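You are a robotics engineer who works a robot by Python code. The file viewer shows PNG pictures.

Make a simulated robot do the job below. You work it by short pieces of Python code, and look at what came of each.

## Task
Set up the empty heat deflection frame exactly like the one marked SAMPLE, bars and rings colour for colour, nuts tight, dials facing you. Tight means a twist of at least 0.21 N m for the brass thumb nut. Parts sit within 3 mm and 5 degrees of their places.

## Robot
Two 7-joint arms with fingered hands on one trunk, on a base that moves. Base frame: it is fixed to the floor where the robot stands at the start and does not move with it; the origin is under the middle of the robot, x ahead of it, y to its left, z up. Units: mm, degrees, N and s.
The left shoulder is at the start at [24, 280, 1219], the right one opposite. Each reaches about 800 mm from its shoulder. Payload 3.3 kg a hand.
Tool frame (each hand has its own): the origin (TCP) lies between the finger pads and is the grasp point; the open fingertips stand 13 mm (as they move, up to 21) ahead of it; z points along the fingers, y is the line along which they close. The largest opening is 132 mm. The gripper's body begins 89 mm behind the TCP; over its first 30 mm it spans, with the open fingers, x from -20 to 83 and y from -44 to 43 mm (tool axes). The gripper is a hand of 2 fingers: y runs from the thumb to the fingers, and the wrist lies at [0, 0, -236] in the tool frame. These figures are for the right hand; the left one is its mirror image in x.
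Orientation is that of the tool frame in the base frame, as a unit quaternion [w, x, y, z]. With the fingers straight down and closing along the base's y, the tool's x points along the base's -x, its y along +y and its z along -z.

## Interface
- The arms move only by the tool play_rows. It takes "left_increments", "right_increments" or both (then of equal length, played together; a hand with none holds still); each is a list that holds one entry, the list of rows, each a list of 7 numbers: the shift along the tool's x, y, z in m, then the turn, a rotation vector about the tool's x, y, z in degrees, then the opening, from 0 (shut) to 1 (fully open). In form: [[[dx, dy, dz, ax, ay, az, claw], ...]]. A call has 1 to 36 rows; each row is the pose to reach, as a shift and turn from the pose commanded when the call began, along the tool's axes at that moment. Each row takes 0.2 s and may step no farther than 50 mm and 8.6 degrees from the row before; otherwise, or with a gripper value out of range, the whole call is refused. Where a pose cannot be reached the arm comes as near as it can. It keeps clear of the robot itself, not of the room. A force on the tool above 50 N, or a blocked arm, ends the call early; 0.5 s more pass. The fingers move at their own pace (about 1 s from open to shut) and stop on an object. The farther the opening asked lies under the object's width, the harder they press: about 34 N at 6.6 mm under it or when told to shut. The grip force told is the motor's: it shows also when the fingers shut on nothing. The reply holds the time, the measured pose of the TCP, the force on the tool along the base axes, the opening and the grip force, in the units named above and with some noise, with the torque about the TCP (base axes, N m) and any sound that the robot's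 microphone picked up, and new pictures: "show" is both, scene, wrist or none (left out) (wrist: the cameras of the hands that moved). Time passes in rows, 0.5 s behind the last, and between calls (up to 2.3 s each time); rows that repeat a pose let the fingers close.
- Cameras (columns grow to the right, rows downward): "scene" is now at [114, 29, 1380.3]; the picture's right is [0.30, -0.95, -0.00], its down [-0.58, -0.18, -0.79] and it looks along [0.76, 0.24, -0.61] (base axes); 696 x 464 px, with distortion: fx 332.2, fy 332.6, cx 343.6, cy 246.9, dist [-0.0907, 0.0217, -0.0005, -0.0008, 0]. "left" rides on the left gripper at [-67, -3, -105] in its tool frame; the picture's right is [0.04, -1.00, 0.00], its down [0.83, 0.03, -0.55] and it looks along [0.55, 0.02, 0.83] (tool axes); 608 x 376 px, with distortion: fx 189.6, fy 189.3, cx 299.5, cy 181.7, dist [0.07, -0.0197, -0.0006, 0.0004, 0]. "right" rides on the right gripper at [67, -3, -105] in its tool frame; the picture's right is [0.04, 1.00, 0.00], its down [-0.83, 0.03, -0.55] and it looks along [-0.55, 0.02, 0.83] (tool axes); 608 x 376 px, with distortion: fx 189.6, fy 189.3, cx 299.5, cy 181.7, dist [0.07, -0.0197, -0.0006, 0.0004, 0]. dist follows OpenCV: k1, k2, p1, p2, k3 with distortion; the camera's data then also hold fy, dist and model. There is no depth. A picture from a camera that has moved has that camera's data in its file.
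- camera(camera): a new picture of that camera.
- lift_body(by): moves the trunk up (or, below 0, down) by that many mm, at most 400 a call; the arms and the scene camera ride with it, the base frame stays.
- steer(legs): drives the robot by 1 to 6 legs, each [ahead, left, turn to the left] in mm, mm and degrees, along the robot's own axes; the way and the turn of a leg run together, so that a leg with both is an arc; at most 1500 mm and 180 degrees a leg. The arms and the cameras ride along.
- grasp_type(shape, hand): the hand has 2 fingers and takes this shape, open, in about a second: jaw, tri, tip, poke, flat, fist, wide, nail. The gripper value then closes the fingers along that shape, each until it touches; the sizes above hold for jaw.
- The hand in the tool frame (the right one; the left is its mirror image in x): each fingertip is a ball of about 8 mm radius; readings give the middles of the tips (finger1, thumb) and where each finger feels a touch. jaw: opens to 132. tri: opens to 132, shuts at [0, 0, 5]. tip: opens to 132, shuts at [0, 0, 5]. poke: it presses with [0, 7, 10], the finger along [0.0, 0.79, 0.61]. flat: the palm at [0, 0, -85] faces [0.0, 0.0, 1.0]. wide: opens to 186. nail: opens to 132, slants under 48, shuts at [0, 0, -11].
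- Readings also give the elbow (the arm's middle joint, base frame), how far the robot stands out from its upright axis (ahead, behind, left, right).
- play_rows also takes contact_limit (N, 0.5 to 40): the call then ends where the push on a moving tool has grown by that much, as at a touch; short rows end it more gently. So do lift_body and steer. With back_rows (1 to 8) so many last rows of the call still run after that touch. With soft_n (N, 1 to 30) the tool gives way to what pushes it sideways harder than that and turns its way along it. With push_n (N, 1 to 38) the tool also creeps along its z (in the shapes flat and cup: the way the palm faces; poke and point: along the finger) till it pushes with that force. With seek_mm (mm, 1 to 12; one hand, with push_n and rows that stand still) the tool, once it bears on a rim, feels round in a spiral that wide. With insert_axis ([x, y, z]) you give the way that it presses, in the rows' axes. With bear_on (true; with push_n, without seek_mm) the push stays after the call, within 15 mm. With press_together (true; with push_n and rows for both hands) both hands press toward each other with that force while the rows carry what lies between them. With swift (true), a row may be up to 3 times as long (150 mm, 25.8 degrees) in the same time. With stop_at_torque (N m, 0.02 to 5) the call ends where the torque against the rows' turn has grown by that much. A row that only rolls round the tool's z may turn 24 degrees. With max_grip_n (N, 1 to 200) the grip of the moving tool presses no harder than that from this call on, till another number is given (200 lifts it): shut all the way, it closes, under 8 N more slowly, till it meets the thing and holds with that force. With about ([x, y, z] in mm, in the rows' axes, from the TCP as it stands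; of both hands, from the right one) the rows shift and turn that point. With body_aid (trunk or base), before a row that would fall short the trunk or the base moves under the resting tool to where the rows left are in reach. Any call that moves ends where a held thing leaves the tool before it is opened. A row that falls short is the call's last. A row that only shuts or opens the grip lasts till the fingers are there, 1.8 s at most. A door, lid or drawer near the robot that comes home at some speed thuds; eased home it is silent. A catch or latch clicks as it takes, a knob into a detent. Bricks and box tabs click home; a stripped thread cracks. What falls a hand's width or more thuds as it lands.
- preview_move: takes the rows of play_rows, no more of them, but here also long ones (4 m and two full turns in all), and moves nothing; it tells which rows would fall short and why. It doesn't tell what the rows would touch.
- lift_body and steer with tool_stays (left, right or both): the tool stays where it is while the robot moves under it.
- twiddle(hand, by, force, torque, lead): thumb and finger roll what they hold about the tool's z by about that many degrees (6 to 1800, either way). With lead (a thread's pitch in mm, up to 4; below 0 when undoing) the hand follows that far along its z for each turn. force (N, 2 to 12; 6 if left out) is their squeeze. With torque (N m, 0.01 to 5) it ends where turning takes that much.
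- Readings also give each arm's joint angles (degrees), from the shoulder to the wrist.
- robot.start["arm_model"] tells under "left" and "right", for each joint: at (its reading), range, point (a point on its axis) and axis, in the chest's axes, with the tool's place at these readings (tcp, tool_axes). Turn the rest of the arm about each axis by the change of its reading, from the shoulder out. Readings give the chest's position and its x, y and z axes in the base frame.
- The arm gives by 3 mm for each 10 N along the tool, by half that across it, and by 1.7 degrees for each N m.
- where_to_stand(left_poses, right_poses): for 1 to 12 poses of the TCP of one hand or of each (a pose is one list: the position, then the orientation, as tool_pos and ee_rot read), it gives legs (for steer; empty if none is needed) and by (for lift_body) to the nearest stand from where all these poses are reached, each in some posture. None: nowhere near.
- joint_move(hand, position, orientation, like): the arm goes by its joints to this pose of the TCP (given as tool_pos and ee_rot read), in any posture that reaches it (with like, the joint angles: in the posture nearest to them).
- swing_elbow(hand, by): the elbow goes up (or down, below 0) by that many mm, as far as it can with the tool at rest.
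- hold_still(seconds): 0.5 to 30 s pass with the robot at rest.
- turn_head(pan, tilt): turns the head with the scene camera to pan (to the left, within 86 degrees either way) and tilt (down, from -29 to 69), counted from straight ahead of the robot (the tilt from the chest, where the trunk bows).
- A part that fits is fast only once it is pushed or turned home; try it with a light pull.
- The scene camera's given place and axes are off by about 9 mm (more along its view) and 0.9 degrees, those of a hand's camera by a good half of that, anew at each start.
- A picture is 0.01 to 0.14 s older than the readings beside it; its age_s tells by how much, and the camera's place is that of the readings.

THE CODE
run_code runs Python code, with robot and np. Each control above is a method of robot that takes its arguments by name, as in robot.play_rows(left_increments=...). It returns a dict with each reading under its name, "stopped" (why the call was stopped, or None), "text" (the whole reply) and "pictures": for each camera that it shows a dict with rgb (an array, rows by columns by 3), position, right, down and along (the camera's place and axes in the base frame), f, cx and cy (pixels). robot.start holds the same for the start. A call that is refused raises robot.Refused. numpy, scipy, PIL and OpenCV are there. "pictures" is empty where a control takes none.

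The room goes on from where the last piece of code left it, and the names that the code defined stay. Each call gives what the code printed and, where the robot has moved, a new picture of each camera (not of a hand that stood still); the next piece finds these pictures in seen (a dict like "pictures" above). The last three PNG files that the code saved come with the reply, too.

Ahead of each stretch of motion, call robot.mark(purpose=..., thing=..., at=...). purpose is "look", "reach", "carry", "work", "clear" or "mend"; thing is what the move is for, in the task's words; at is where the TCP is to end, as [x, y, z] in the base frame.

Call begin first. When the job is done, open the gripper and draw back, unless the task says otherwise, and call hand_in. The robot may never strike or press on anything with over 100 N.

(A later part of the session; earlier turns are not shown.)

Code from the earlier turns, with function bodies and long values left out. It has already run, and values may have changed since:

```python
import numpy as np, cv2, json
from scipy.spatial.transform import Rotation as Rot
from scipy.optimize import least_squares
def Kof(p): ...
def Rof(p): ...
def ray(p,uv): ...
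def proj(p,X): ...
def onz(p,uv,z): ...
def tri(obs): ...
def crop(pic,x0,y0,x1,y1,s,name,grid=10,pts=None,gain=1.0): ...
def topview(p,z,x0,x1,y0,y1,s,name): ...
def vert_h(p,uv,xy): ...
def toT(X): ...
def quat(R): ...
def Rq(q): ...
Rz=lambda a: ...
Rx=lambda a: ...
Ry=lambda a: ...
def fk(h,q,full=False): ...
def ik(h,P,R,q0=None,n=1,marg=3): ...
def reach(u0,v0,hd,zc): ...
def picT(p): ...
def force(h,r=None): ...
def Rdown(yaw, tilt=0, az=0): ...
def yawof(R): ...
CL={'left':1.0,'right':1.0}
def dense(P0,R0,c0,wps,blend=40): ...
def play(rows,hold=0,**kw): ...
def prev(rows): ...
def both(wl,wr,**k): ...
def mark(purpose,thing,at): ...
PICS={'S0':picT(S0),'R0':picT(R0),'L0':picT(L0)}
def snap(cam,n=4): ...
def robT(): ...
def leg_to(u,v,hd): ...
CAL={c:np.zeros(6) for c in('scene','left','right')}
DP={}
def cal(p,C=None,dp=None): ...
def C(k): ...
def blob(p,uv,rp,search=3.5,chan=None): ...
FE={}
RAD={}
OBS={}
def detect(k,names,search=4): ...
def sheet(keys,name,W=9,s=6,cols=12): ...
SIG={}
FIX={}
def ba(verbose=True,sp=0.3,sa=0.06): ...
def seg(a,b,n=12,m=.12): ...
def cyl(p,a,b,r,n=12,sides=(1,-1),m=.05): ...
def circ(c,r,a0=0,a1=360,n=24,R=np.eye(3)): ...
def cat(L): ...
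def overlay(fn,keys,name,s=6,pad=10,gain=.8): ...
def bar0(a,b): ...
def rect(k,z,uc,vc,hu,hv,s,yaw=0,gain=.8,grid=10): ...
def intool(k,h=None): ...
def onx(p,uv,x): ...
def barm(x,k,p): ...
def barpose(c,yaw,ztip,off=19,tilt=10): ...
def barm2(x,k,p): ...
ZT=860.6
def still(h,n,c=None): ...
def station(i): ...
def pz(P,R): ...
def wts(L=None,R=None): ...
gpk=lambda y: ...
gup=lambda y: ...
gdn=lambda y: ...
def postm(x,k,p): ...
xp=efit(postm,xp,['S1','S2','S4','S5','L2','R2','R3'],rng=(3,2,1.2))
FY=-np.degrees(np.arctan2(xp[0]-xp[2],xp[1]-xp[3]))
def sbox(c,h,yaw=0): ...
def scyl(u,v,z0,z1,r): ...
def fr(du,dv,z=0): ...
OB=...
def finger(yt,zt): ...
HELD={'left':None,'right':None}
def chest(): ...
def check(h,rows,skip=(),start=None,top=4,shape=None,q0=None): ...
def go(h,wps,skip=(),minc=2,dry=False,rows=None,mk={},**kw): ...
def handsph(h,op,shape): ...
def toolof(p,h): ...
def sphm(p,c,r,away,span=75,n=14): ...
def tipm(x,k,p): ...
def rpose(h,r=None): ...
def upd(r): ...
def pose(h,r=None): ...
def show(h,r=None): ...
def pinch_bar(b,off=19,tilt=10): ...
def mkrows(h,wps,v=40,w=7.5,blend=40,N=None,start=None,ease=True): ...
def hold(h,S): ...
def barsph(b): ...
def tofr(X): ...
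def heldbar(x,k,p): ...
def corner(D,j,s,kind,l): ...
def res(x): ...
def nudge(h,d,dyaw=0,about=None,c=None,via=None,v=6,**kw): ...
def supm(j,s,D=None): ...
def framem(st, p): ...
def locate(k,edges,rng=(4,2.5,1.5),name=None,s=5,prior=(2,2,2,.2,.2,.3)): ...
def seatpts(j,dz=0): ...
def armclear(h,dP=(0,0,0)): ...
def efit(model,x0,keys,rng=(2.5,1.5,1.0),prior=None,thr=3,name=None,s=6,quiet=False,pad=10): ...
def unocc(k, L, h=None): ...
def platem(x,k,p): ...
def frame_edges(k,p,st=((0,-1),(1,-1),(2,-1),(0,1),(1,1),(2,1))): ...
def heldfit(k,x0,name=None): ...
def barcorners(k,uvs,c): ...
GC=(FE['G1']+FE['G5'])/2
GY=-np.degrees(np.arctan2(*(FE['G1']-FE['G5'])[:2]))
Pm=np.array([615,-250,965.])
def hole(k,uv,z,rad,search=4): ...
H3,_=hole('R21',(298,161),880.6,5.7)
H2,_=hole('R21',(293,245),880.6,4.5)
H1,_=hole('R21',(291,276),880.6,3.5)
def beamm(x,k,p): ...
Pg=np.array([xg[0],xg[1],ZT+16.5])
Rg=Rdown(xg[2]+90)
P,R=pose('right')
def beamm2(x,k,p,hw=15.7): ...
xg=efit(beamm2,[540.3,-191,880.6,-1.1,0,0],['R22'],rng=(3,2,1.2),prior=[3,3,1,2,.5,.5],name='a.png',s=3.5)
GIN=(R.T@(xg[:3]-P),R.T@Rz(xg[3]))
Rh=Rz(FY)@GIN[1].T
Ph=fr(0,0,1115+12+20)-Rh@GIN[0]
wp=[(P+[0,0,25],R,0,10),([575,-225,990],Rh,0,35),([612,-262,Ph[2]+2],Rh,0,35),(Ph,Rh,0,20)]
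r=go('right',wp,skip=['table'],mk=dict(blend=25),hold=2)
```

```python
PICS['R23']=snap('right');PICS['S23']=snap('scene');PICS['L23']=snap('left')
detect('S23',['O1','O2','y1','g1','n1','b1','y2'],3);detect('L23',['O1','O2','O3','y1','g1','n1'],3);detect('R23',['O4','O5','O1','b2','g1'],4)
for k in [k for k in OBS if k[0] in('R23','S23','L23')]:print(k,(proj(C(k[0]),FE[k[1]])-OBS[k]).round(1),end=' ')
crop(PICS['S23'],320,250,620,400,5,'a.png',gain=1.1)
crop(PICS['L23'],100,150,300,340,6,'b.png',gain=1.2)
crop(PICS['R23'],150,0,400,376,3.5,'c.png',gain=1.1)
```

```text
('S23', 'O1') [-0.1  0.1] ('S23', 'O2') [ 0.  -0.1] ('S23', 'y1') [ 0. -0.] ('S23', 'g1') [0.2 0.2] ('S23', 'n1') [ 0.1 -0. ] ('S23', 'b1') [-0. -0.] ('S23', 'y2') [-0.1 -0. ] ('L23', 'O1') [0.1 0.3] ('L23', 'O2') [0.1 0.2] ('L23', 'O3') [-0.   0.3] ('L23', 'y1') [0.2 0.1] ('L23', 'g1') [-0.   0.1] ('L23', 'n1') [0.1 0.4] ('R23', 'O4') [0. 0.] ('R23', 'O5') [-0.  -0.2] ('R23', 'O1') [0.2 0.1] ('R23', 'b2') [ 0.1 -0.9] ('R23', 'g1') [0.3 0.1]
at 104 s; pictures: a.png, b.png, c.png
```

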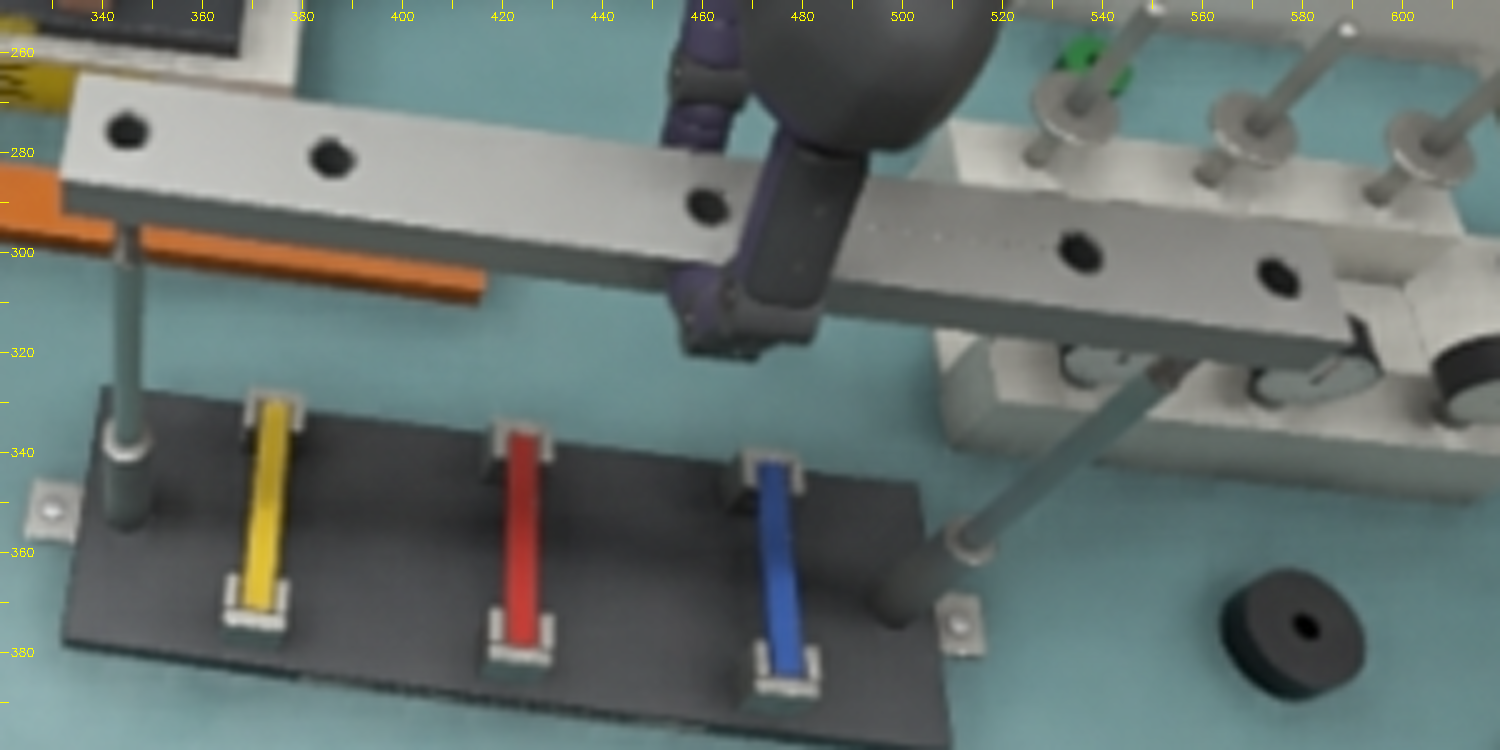

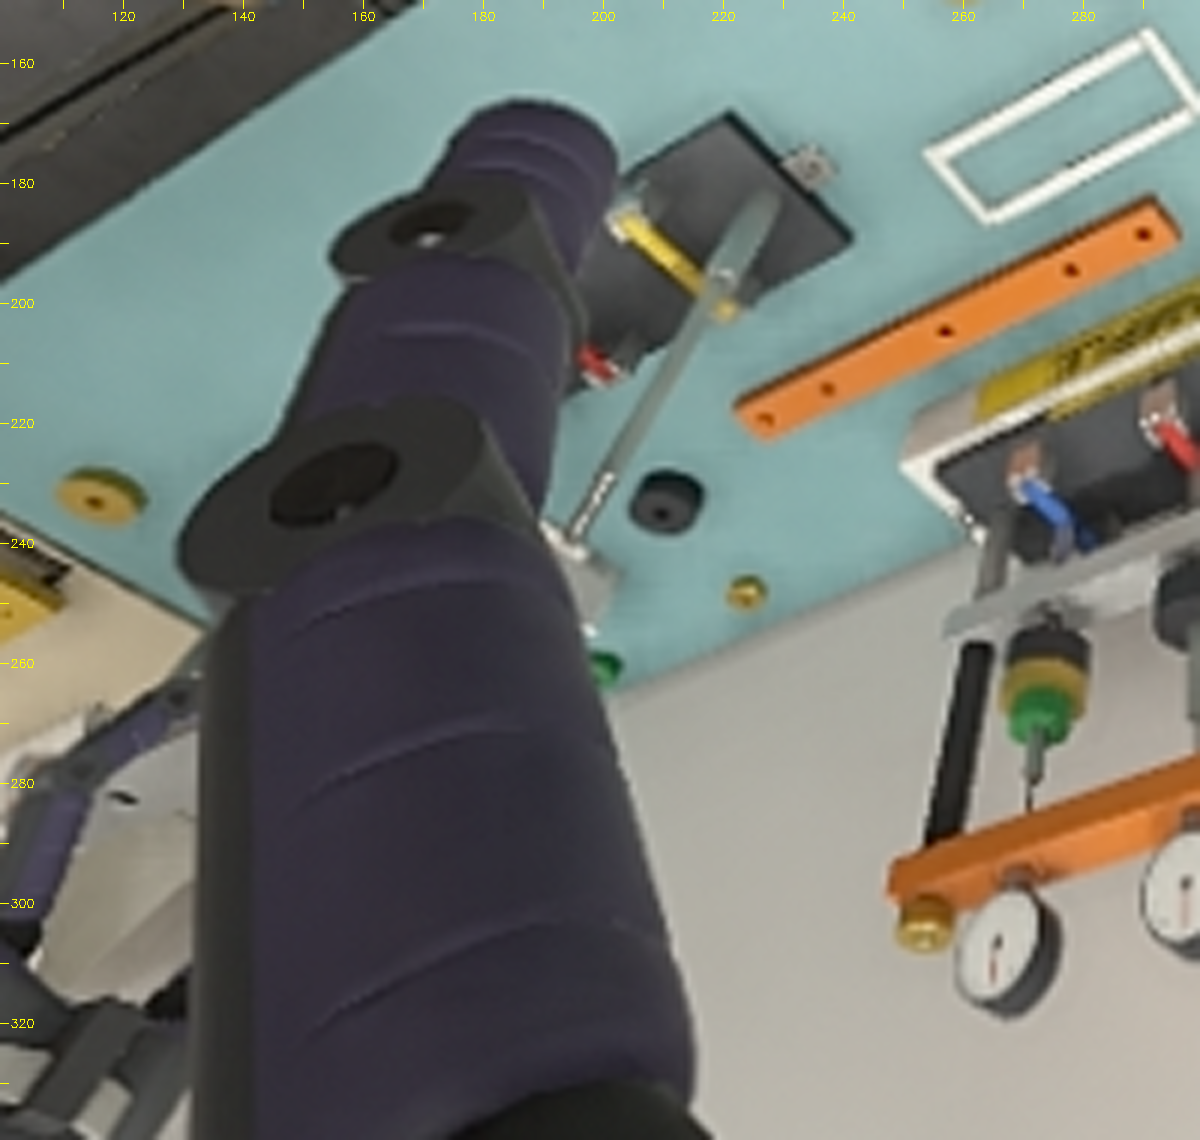

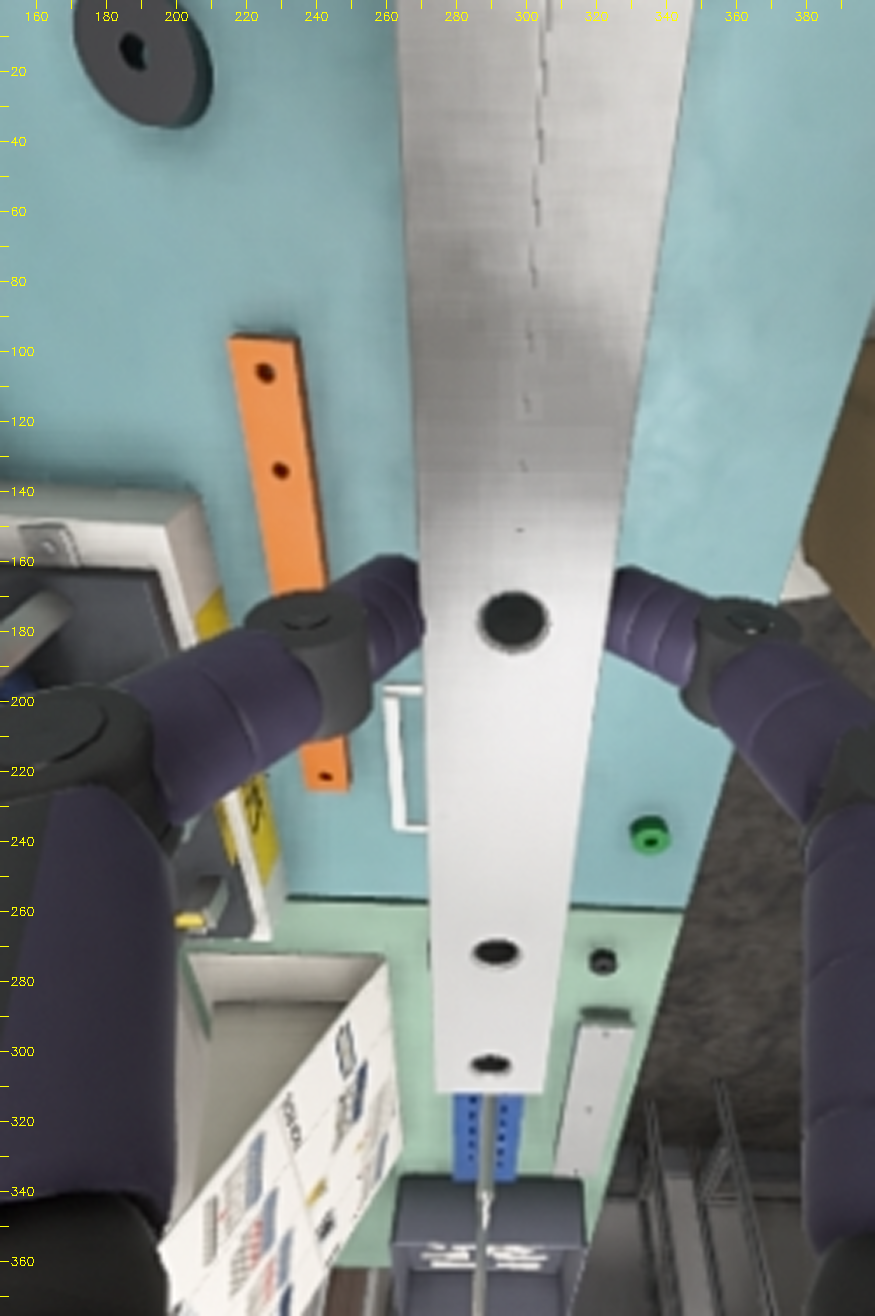

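```python
HV=np.array([147.15,95.3,0,-95.3,-147.15])
def beamfit(ks,kr,x0,hs,zoff=-.7,rad=5.4,idxR=(0,1,2),hw=15.7,hl=161.5,name='a.png',HVv=None):
    HVv=HV if HVv is None else HVv
    ps=C(ks);pr=C(kr);obs=[]
    def X(x,i):return np.array(x[:3])+Rz(x[3])@Rx(x[4])@Ry(x[5])@[0,HVv[i],zoff]
    for p,k,idx in((ps,ks,hs),(pr,kr,idxR)):
        for i in idx:
            Xi=X(x0,i);c=blob(p,proj(p,Xi),.85*rad*p['f']/((Xi-p['position'])@p['along'])*(1 if k==ks else .8),6)
            if c is not None:obs.append((k,i,c))
    def res(x):
        o=[]
        for k,i,c in obs:o.append((proj(ps,X(x,i))-c)/.2 if k==ks else (proj(pr,X(x,i)-x[6:9])-c)/.6)
        return np.r_[np.concatenate(o),x[6:9]/.9,x[5]/.5]
    s=least_squares(res,np.r_[x0,0,0,0]);x=s.x;print('beam',tofr(x[:3]),'yaw',(x[3]-FY).round(2),'tilt',x[4:6],'camoff',x[6:],'res',s.fun.round(1))
    for i,nm in((0,'left'),(4,'right')):print('  ',nm,'hole minus post',Rz(-FY)@(X(x,i)-np.r_[xp[0:2] if i==0 else xp[2:4],0]))
    return x[:6]
P,R=pose('right');c=P+R@GIN[0]
xg=beamfit('S23','R23',np.r_[c,FY,.7,0],range(5))
xq=efit(postm,xp,['S23','L23'][:1],prior=[.01,1,.01,1,.1,.1],rng=(2,1.2))
print('tips',vert_h(C('S6'),(345.3,288.5),xp[:2]),vert_h(C('S6'),(563.5,315),xp[2:4]))
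crop(PICS['S6'],330,275,365,310,14,'a.png',grid=5,pts=proj(C('S6'),[[*xp[:2],z] for z in(1110,1115,1120)]))
crop(PICS['S17'],540,300,580,340,14,'b.png',grid=5,pts=proj(C('S17'),[[*xp[2:4],z] for z in(1110,1115,1120)]))
```

```text
beam [  -0.77   -0.26 1147.45] yaw 0.17 tilt [1.43 0.  ] camoff [ 0.69 -0.09  0.31] res [ 0.3  0.2 -0.4 -0.5 -0.   0.6  0.1  0.5  0.1 -0.5 -0.   0.1 -0.   0.3 -0.3 -0.2  0.8 -0.1  0.3  0. ]
   left hole minus post [  -1.2    -0.26 1150.44]
   right hole minus post [  -0.34   -0.24 1143.07]
fit [ 671.82 -124.11  665.69 -417.98    4.59    8.83] sd [0.01 0.14 0.01 0.16 0.07 0.09] n 108 / 120 inl 101 med px 0.19
tips [ 671.82 -124.08 1113.49] [ 665.57 -418.33 1111.07]
at 104 s; pictures: a.png, b.png
```

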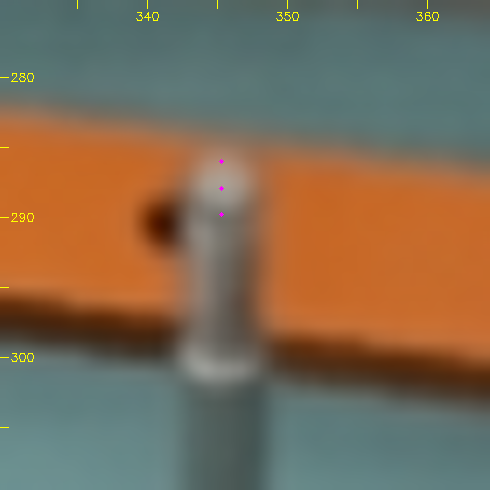

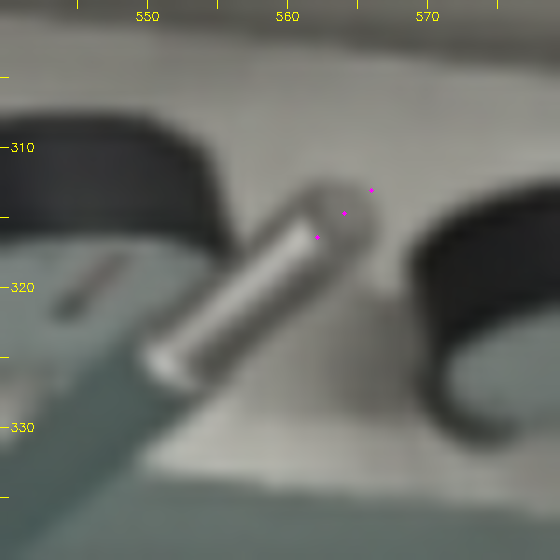

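```python
def moveobj(h,c0,R0o,c1,R1o):
    P,R=pose(h);Q=R1o@R0o.T;return np.array(c1,float)+Q@(P-c0),Q@R
Rb=Rz(xg[3])@Rx(xg[4]);SK=[('held','post0'),('held','post1'),('held','postlo0'),('held','postlo1')]
P1,R1=moveobj('right',xg[:3],Rb,fr(0,0,1143),Rz(FY));P2=P1+[0,0,-50]
mark('carry','grey guide beam',P1+[0,0,970.5-1143])
r=go('right',[(P1,R1,0,3),(P2,R1,0,5)],mk=dict(w=.7,blend=2),skip=SK,contact_limit=6,hold=2);print(r.get('right_mean force'),r['right_torque'])
PICS['R24']=snap('right');PICS['S24']=snap('scene');P,R=pose('right')
xg=beamfit('S24','R24',np.r_[P+R@GIN[0],FY,0,0],range(5))
```

```text
clear: hand/post1 98@14, hand/post0 134@7, held/dial0 135@14, held/sup0f 161@14 | rows 14 ik 0.1 q [113, 22, -111, 128, -69, 10, 30]
right P [ 667.94 -271.33 1089.35] (read [0.1 0.9 0.3] ) yaw 88.7 zax [-0.   -1.21] F [ 1.94 -0.13 -4.8 ] open 28.4 grip 33.8 q [113, 23, -111, 129, -68, 9, 31] stop None
   off [ 0.25 -1.6   0.15] touch [[0.2, 15.7, 4.1], [-0.4, -15.8, 4.5]] elbow [ 709. -451. 1468.]
[1.24, 0.64, -5.27] [0.03, 0.01, 0.02]
beam [  -0.58   -0.12 1093.76] yaw 0.17 tilt [ 0.7 -0. ] camoff [0.12 1.07 1.03] res [-0.3  3.4  1.3 -1.4 -1.2 -2.6  3.  -1.8 -2.5  2.7 -2.8 -0.9  1.1  1.4  0.9  0.2  0.1  1.2  1.1 -0. ]
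   left hole minus post [  -1.01   -0.09 1094.85]
   right hole minus post [  -0.15   -0.14 1091.27]
at 107 s; pictures: scene, right
```

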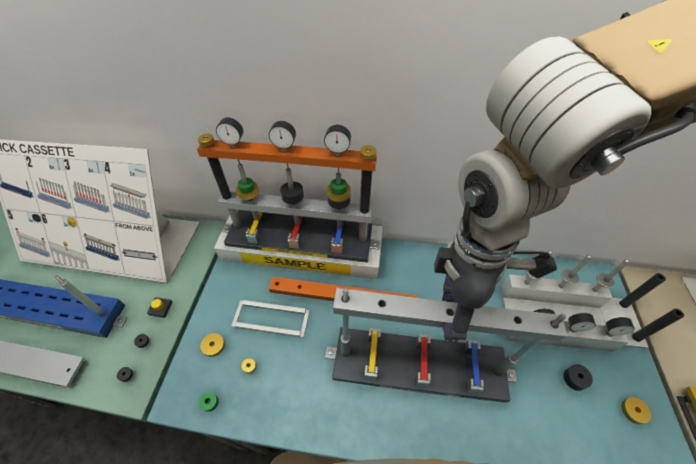

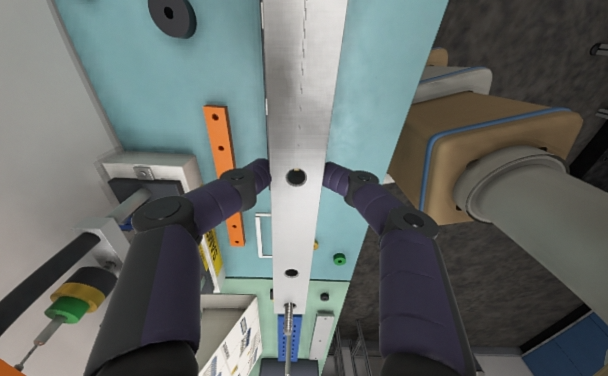

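```python
P,R=pose('right');P1,R1=moveobj('right',xg[:3],Rz(xg[3])@Rx(.4),xg[:3]+[.4,.1,-10],Rz(FY))
r=go('right',[(P1,R1,0,5),(P1+[0,0,-108],R1,0,5),(P1+[0,0,-117],R1,0,2.5)],mk=dict(w=.7,blend=2),skip=SK,contact_limit=7);print(r.get('right_mean force'),r['right_torque'])
```

```text
clear: held/sup0b 38@29, held/barY 38@29, held/sup0f 38@29, hand/sup1f 39@29 | rows 29 ik 0.1 q [94, 18, -122, 116, -62, -10, 21]
right P [ 668.07 -269.83  968.09] (read [ 0.6 -0.4  0. ] ) yaw 88.28 zax [ 0.02 -1.54] F [-0.17 -0.38 -3.3 ] open 28.5 grip 33.9 q [95, 18, -122, 118, -62, -9, 24] stop stopped in row 29 (right hand): the force on the tool changed by as much as was asked; the commanded pose now lies on the row's line, as far along as the tool got
   off [-0.27  1.43  5.74] touch [[0.6, 16.6, 3.7], [-0.2, -15.9, 3.6]] elbow [ 730. -422. 1375.]
None [0.0, 0.04, 0.01]
at 113 s; pictures: scene, right
```

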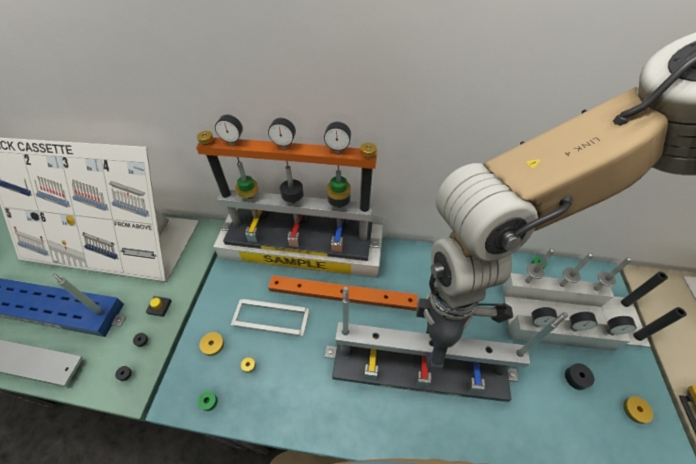

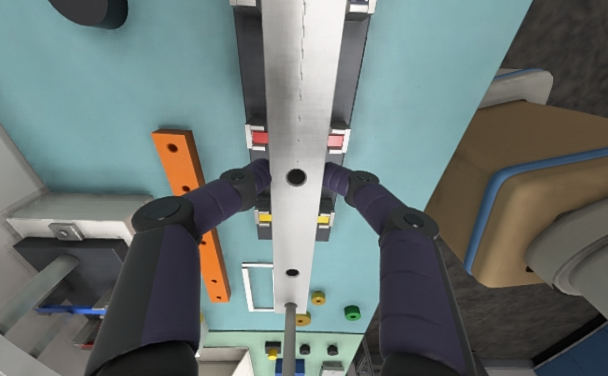

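```python
mark('clear','grey guide beam',pose('right')[0])
r=play(still('right',2,46/132));HELD['right']=None
PICS['S25']=snap('scene');PICS['R25']=snap('right')
p=C('S25');print([tofr(vert_h(p,blob(p,proj(p,fr(0,v,971.5)),3,3),fr(0,v)[:2])) for v in(95.3,-95.3)])
OB['gray']=sbox(fr(0,0,962),(15.7,161.5,10),FY)
def rodm(x,k,p):
    a=np.array([x[0],x[1],950]);d=np.array([x[2]/57.3,x[3]/57.3,1]);return cyl(p,a+d*22,a+d*68,x[4],12)
ROD={}
for i in range(3):
    ROD[i]=efit(rodm,[851-1.5*i,-492.5-75*i,0,0,4.2],['S1','S2','S17','S23','R2'] if i else ['S1','S17','S23','R2'],prior=[5,5,1.5,1.5,1],rng=(3,2,1.2),name='a.png' if i==1 else None)
crop(PICS['S25'],490,230,680,360,7,'b.png',gain=1.1)
```

```text
right P [ 667.06 -270.93  966.92] (read [-0.6  0.5  0.4] ) yaw 88.19 zax [-0.03 -1.61] F [ 0.99 -1.16  0.6 ] open 47.2 grip 0.0 q [95, 18, -122, 118, -62, -9, 24] stop None
[array([  0.02,  95.5 , 970.95]), array([  0.27, -95.  , 969.84])]
fit [ 854.35 -494.98    0.17    0.04    4.91] sd [0.77 0.59 0.89 0.68 0.11] n 94 / 96 inl 90 med px 0.15
fit [ 853.52 -570.31   -0.02   -0.08    4.86] sd [0.69 0.55 0.81 0.63 0.08] n 118 / 120 inl 114 med px 0.08
fit [ 851.36 -644.68    0.29   -0.49    4.84] sd [0.76 0.72 0.87 0.81 0.08] n 120 / 120 inl 118 med px 0.09
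at 115 s; pictures: scene, right, a.png, b.png
```

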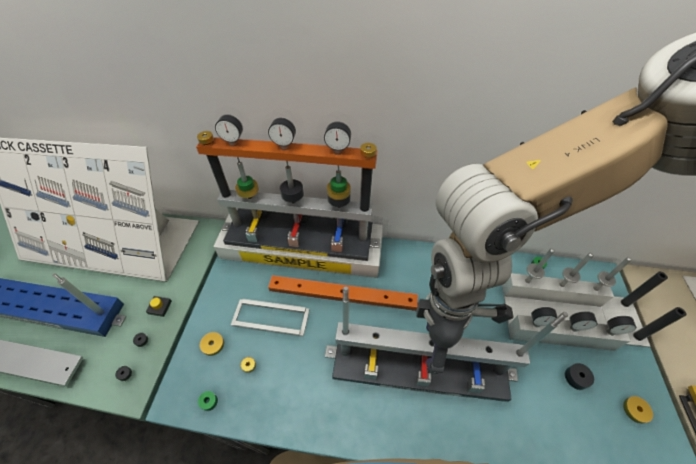

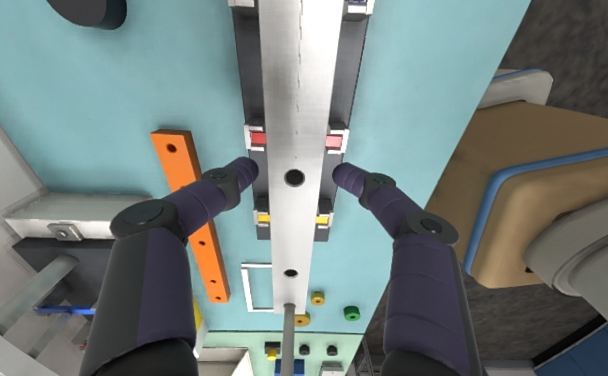

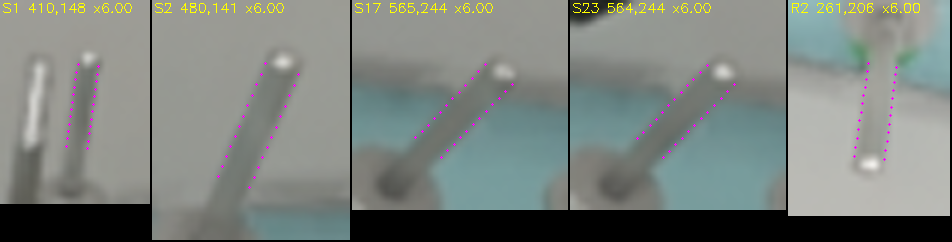

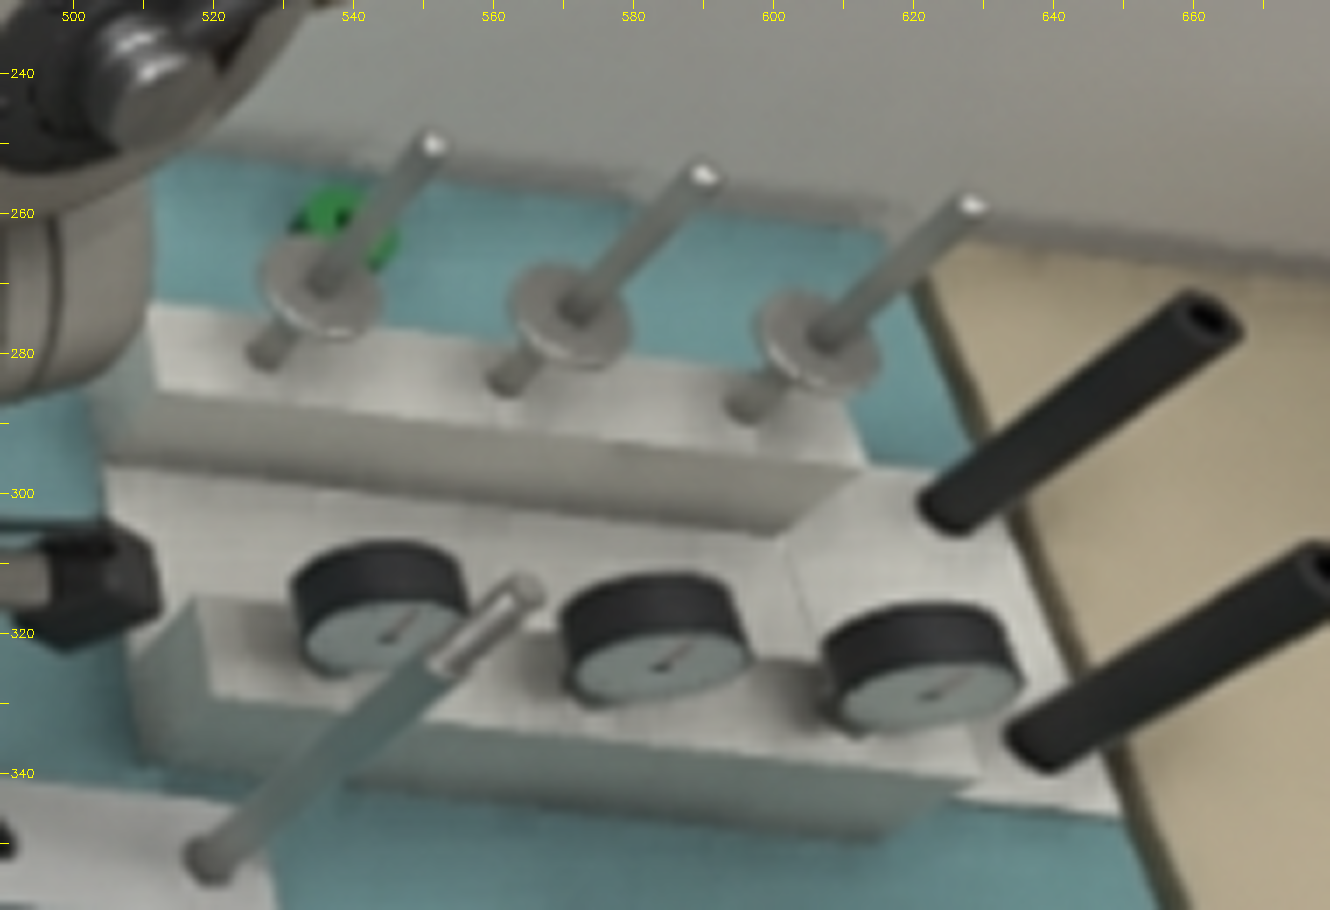

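```python
RXY={0:np.array([854.4,-495.]),1:np.array([853.1,-570.]),2:np.array([851.7,-645.])}
for i in range(3):OB['rod%d'%i]=scyl(*RXY[i],910,1021,5);OB['collar%d'%i]=scyl(*RXY[i],945,952,18)
P,R=pose('right');Rr=Rdown(45);Ph=np.r_[RXY[0],1021+13+6]
mark('reach','load rod',Ph)
wp=[(P+[0,0,35],R,46/132,18),([765,-320,1050],Rdown(70),.3,40),(Ph+[-5,15,14],Rr,30/132,40),(Ph,Rr,30/132,15)]
r=go('right',wp,mk=dict(blend=30));print(r['right_fingertips'])
PICS['R26']=snap('right');PICS['S26']=snap('scene')
crop(PICS['R26'],220,60,380,220,7,'a.png',gain=1.2,pts=proj(C('R26'),[[*RXY[0],z] for z in(911,950,1000,1020)]))
```

```text
clear: hand/gray 6@1, hand/rod0 15@14, hand/sup1f 45@1, hand/sup1b 45@1 | rows 14 ik 0.1 q [109, 50, -130, 83, -66, 15, 2]
right P [ 856.88 -492.64 1041.03] (read [ 0.8 -0.7 -0.7] ) yaw 45.28 zax [-0.03 -0.2 ] F [ 0.12  0.8  -0.4 ] open 31.1 grip 0.1 q [109, 50, -129, 83, -67, 15, 2] stop None
   off [2.48 2.36 1.03] touch None elbow [ 681. -584. 1415.]
[[-0.5, 23.4, 4.2], [-0.1, -23.1, 4.8]]
at 118 s; pictures: scene, right, a.png
```

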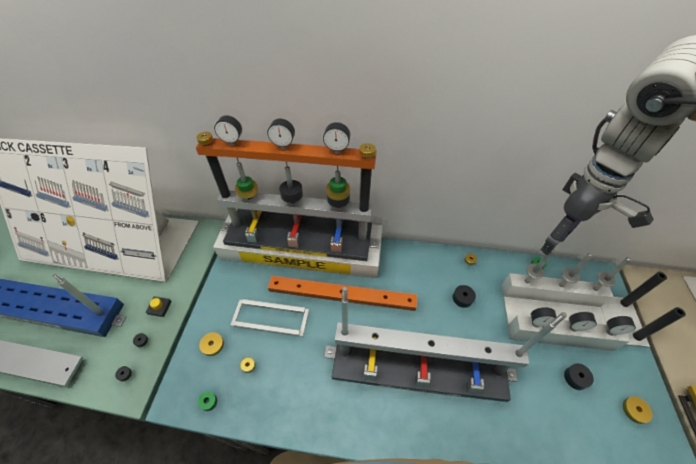

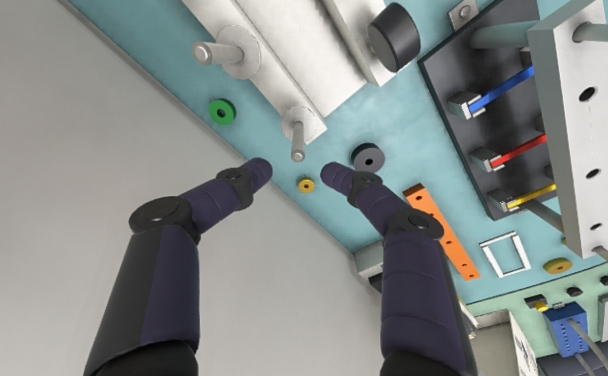

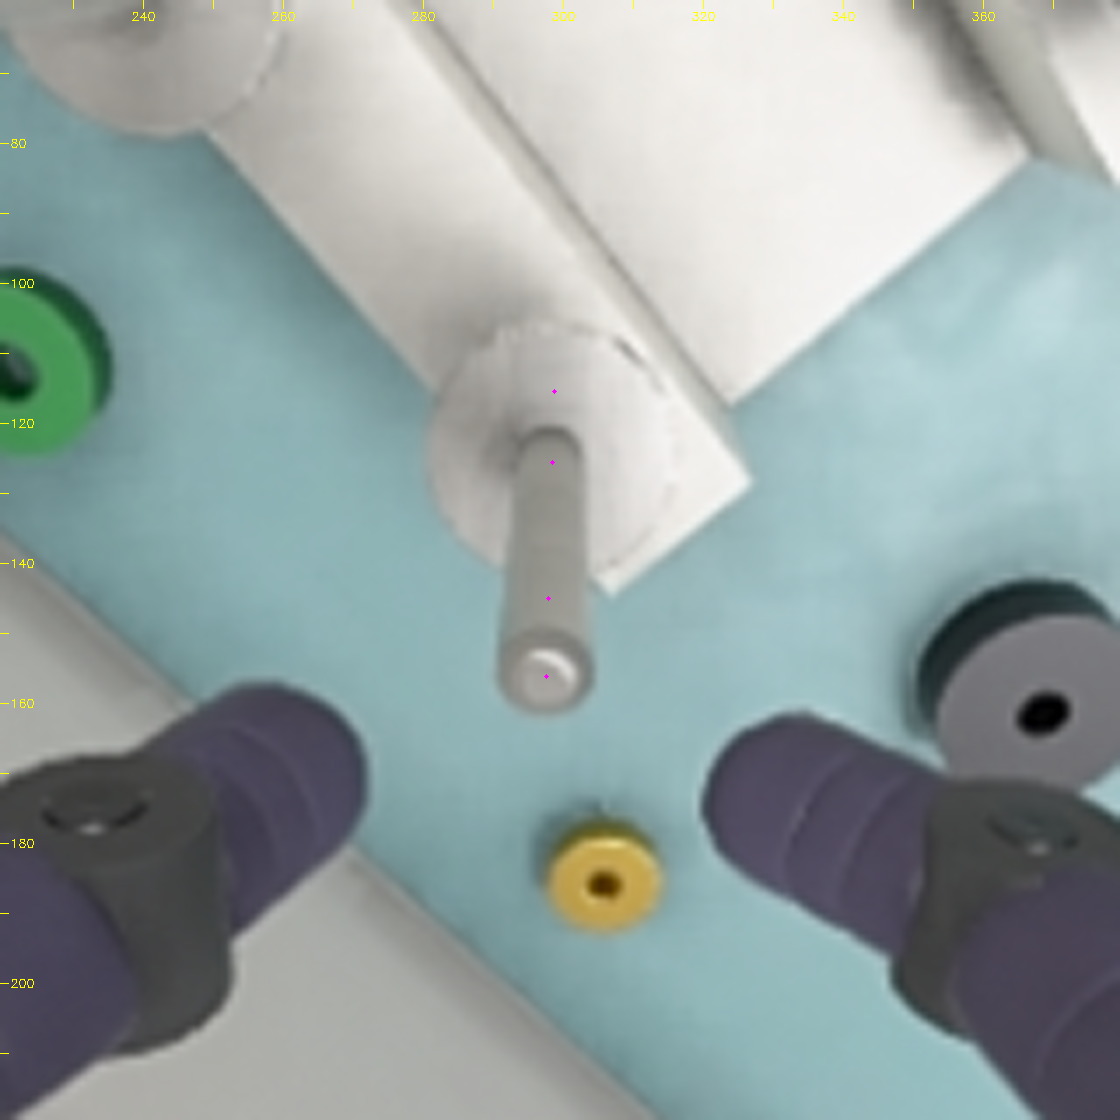

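```python
def rodsph(xy):return [[*xy,z,5] for z in np.linspace(870,1015,20)]+[[xy[0]+13*np.cos(a),xy[1]+13*np.sin(a),949,5] for a in np.linspace(0,6.28,12)]
def grip_rod(i,k,uv):
    T=onz(C(k),uv,1020);print('top',T,'map',RXY[i]);assert np.hypot(*(T[:2]-RXY[i]))<4
    P,R=pose('right');Pg=np.r_[T[:2],1010.5];Rg=Rdown(yawof(R)[0])
    go('right',[(Pg+[0,0,18],Rg),(Pg,Rg,24/132)],mk=dict(v=10,w=3,blend=4),skip=['rod%d'%i])
    r=play(still('right',2,0),max_grip_n=15);print(r.get('right_touch'),r['right_fingertips'])
    assert 5<r['right_opening']<12
    OB.pop('rod%d'%i);OB.pop('collar%d'%i);P,R=pose('right');hold('right',rodsph(P[:2]))
def carry_rod(j,extra=[]):
    P,R=pose('right');zt=P[2]+(971.3+13-865);Ph=station(j)+[0,0,zt];Rh=R
    mark('carry','load rod',Ph)
    wp=[(P+[0,0,60],R,0,15),(np.r_[P[:2]+[-8,10],zt+8],R,0,30)]+[(np.r_[e,zt+8],R,0,40) for e in extra]+[(Ph+[50,-25,8],R,0,40),(Ph,Rh,0,15)]
    r=go('right',wp,skip=[('held','rackB'),('held','table')],mk=dict(blend=25),hold=2);print(r.get('right_mean force'))
grip_rod(0,'R26',(297.2,156.3))
carry_rod(0)
PICS['R27']=snap('right');PICS['S27']=snap('scene')
crop(PICS['R27'],230,70,370,210,7,'a.png',gain=1.2)
crop(PICS['S27'],320,220,460,390,6,'b.png',gain=1.2)
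```

```text
top [ 854.64 -495.09 1020.  ] map [ 854.4 -495. ]
clear: hand/rod1 43@5, hand/collar0 46@5, hand/collar1 62@5, hand/wall 70@1 | rows 5 ik 0.1 q [104, 49, -130, 81, -62, 13, 2]
right P [ 853.92 -495.52 1010.26] (read [ 0.5  0.5 -0.9] ) yaw 45.2 zax [-0.02 -0.06] F [ 0.21 -0.54  0.5 ] open 24.3 grip 0.1 q [103, 51, -126, 82, -65, 12, 1] stop None
   off [-0.72 -0.43 -0.24] touch None elbow [ 685. -584. 1395.]
right P [ 853.96 -495.71 1009.74] (read [-0.5 -0.8 -0.8] ) yaw 45.19 zax [-0.05 -0.05] F [0.81 0.38 0.  ] open 7.6 grip 15.3 q [103, 51, -126, 82, -65, 12, 1] stop None
[[-0.1, 4.2, 5.4], [1.6, -6.1, 3.6]] [[0.1, 9.4, 4.6], [-0.3, -11.2, 5.0]]
clear: held/gray 12@20, held/post0 29@20, hand/post0 32@20, held/collar1 38@1 | rows 20 ik 0.1 q [112, 8, -100, 109, -77, 18, 72]
right P [ 671.   -176.03 1131.25] (read [-0.9 -0.7 -2. ] ) yaw 45.24 zax [0.   0.03] F [ 1.02 -0.16 -0.6 ] open 7.5 grip 14.7 q [117, 8, -106, 112, -69, 20, 74] stop None
   off [ 0.26 -0.26  2.21] touch [[0.2, 4.1, 5.2], [-0.6, -6.5, 4.0]] elbow [ 691. -377. 1492.]
[-0.17, 0.21, -1.1]
at 126 s; pictures: scene, right, a.png, b.png
```

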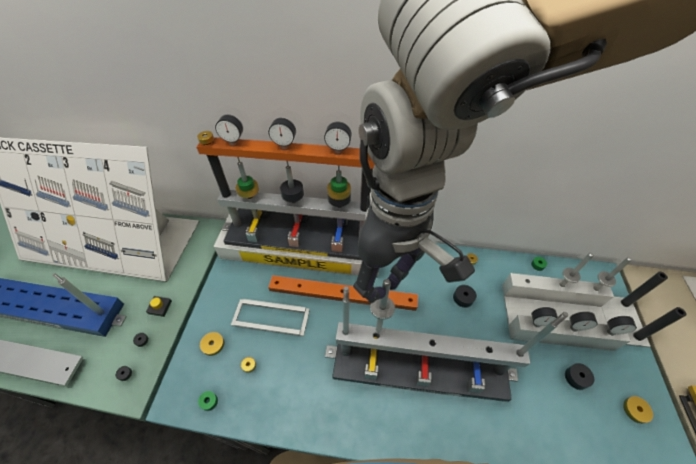

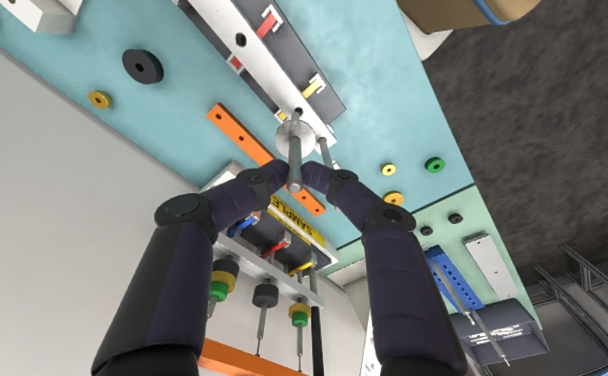

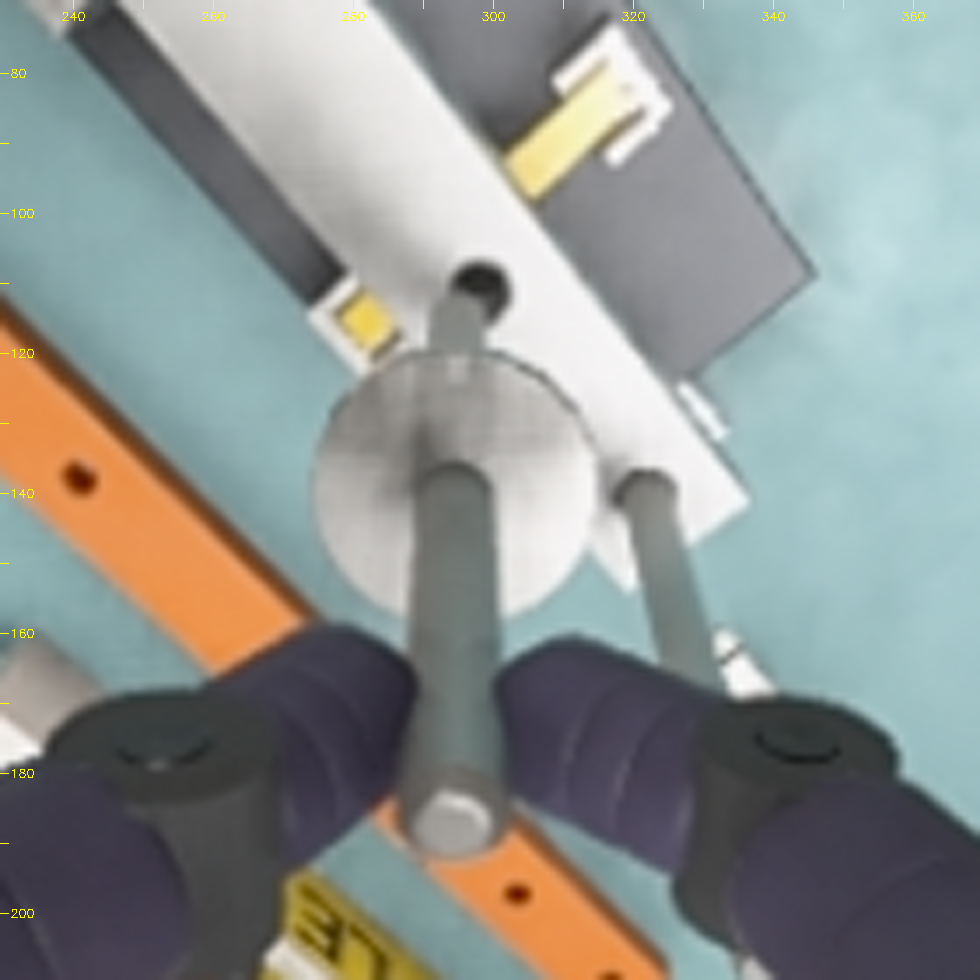

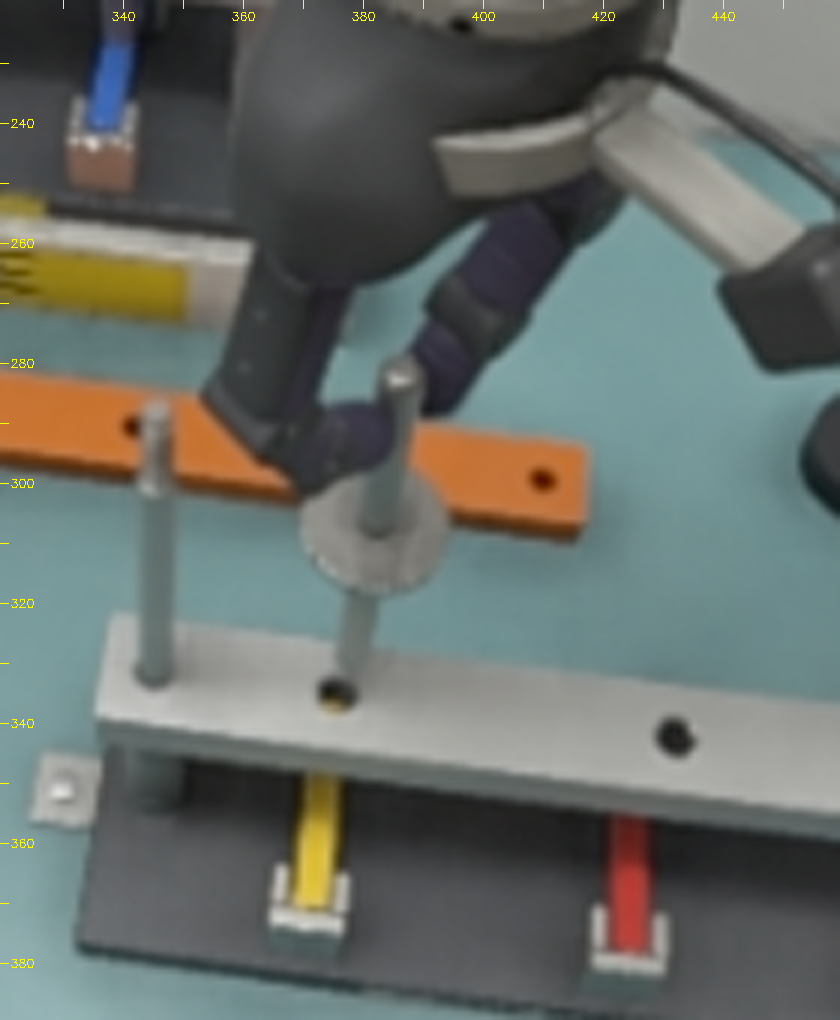

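```python
for j in range(3):FE['H%d'%j]=fr(0,95.3*(1-j),970.5);RAD['H%d'%j]=5.4
RAD['g2']=5.5;FE['g2']=np.array([934.9,-560,875.])
detect('R26',['g2','n2','b2','O5','O4','O3','H1','H2','H0'],5);detect('S27',['g2','n2','b2','O5','O1','O2','y1','n1','g1','b1','y2','H1','H2'],3);detect('R27',['n2','b2','O5','O4','O2','O1','H1','n1','g1'],4)
for kk in[('R26','g2'),('R27','g1'),('S27','g1'),('R26','H0')]:SIG[kk]=.8
for kk in [k for k in OBS if k[0] in('R10','R6')]:OBS.pop(kk)
OBS.pop(('R23','b2'),None)
def ba(verbose=True):
    cnt={}
    for k,n in OBS:cnt[n]=cnt.get(n,0)+1
    names=[n for n in FE if cnt.get(n,0)>=2 and n not in FIX];ks=sorted({k for k,n in OBS});cams=['scene','left','right']
    for k in ks:PICS[k]['name']=k
    grp={k:[n for kk,n in OBS if kk==k and (n in names or n in FIX)] for k in ks}
    ob={k:np.array([OBS[(k,n)] for n in grp[k]]) for k in ks};sg={k:np.array([SIG.get((k,n),.25) for n in grp[k]]) for k in ks}
    x0=np.r_[np.concatenate([DP.get(k,np.zeros(6)) for k in ks]),np.concatenate([FE[n] for n in names])]
    def un(x):
        D={k:x[6*i:6+6*i] for i,k in enumerate(ks)};o=6*len(ks);F=dict(FE);F.update({n:x[o+3*i:o+3*i+3] for i,n in enumerate(names)});return D,F
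    def res(x):
        D,F=un(x);o=[]
        for k in ks:
            if grp[k]:o.append(((proj(cal(PICS[k],CAL,D[k]),np.array([F[n] for n in grp[k]]))-ob[k])/sg[k][:,None]).ravel())
            o.append(D[k]/(np.array([.2]*3+[.03]*3) if k[0]=='S' else np.array([.9]*3+[.12]*3)))
        return np.concatenate(o)
    s=least_squares(res,x0,loss='soft_l1',f_scale=2,max_nfev=15);D,F=un(s.x);DP.update(D);FE.update(F)
    e={(k,n):proj(C(k),FE[n])-OBS[(k,n)] for k in ks for n in grp[k]}
    print('rms',np.sqrt(np.mean([v@v for v in e.values()])).round(2),'bad',{k:v.round(1).tolist() for k,v in e.items() if np.linalg.norm(v)>.8})
    for n in verbose:print(n,FE[n],cnt.get(n))
ba(['g2','n2','b2','b1','y2','y1','g1','n1','H1','H2','O1','O5']);print(tofr(FE['H1']),tofr(FE['H2']),DP['R26'],DP['R27'])
def fix(k,names,search=4):
    p0=C(k);ob={}
    for n in names:
        uv=proj(p0,FE[n]);c=blob(p0,uv,.9*RAD[n]*p0['f']/((FE[n]-p0['position'])@p0['along']),search)
        if c is not None:ob[n]=c
    pr=np.array([.2]*3+[.04]*3) if k[0]=='S' else np.array([1.2]*3+[.12]*3)
    s=least_squares(lambda x:np.r_[np.concatenate([(proj(cal(PICS[k],CAL,x),FE[n])-c)/.3 for n,c in ob.items()]),np.tile(x/pr/3,9)],np.zeros(6),loss='cauchy',f_scale=1.5);DP[k]=s.x
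    print('fix',k,s.x,{n:round(float(np.linalg.norm(proj(C(k),FE[n])-c)),1) for n,c in ob.items()})
def heldrod(x,k,p):
    c=np.array(x[:3]);d=np.array([x[3]/57.3,x[4]/57.3,1]);d/=np.linalg.norm(d);Rr=Rot.align_vectors([d],[[0,0,1]])[0].as_matrix();az=np.degrees(np.arctan2(*(p['position']-c)[1::-1]))
    if k[0]=='S':return cyl(p,c+d*8,c+d*30,4.85,6)+cyl(p,c-d*70,c-d*42,4.85,7)+[circ(c-d*2,x[5],az-75,az+75,14,Rr)]
    return cyl(p,c+d*5,c+d*35,4.85,10)+cyl(p,c-d*74,c-d*62,4.85,4)+[circ(c,x[5],az-100,az+100,20,Rr),circ(c+d*x[6],4.85,az+110,az+250,8,Rr)]
P,R=pose('right');xr_=efit(heldrod,[P[0]+1.2,P[1]-1.2,P[2]-60,-.8,.8,19,67],['R27','S27'],rng=(4,2.5,1.2),prior=[3,3,4,2,2,2,3],name='a.png',s=8)
d=np.array([xr_[3]/57.3,xr_[4]/57.3,1]);print('collar',tofr(xr_[:3]),'tip',tofr(xr_[:3]-84*d))
```

```text
rms 0.16 bad {('R26', 'O4'): [0.1, -1.6]}
g2 [ 938.66 -559.5   872.56] 2
n2 [ 929.52 -393.01  874.46] 5
b2 [ 826.49 -367.01  880.13] 9
b1 [ 670.47 -578.94  880.44] 8
y2 [ 618.71 -679.49  871.55] 8
y1 [655.35 145.82 871.45] 13
g1 [547.93 114.6  874.79] 12
n1 [623.    58.29 875.34] 16
H1 [ 668.58 -270.87  970.27] 3
H2 [ 666.68 -366.16  970.47] 2
O1 [808.26  46.99 875.51] 16
O5 [ 800.02 -247.59  875.79] 14
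[ -0.18   0.27 970.27] [ -0.09 -95.04 970.47] [ 0.38  0.47 -0.05 -0.    0.   -0.04] [-0.41  0.65  0.16  0.03  0.05 -0.01]
fit [ 672.14 -177.41 1071.07   -0.7     0.81   17.76   71.29] sd [0.18 0.16 0.84 0.26 0.24 0.14 0.78] n 93 / 96 inl 81 med px 0.16
collar [   1.43   93.79 1071.07] tip [  2.48  92.62 987.07]
at 126 s; pictures: a.png
```

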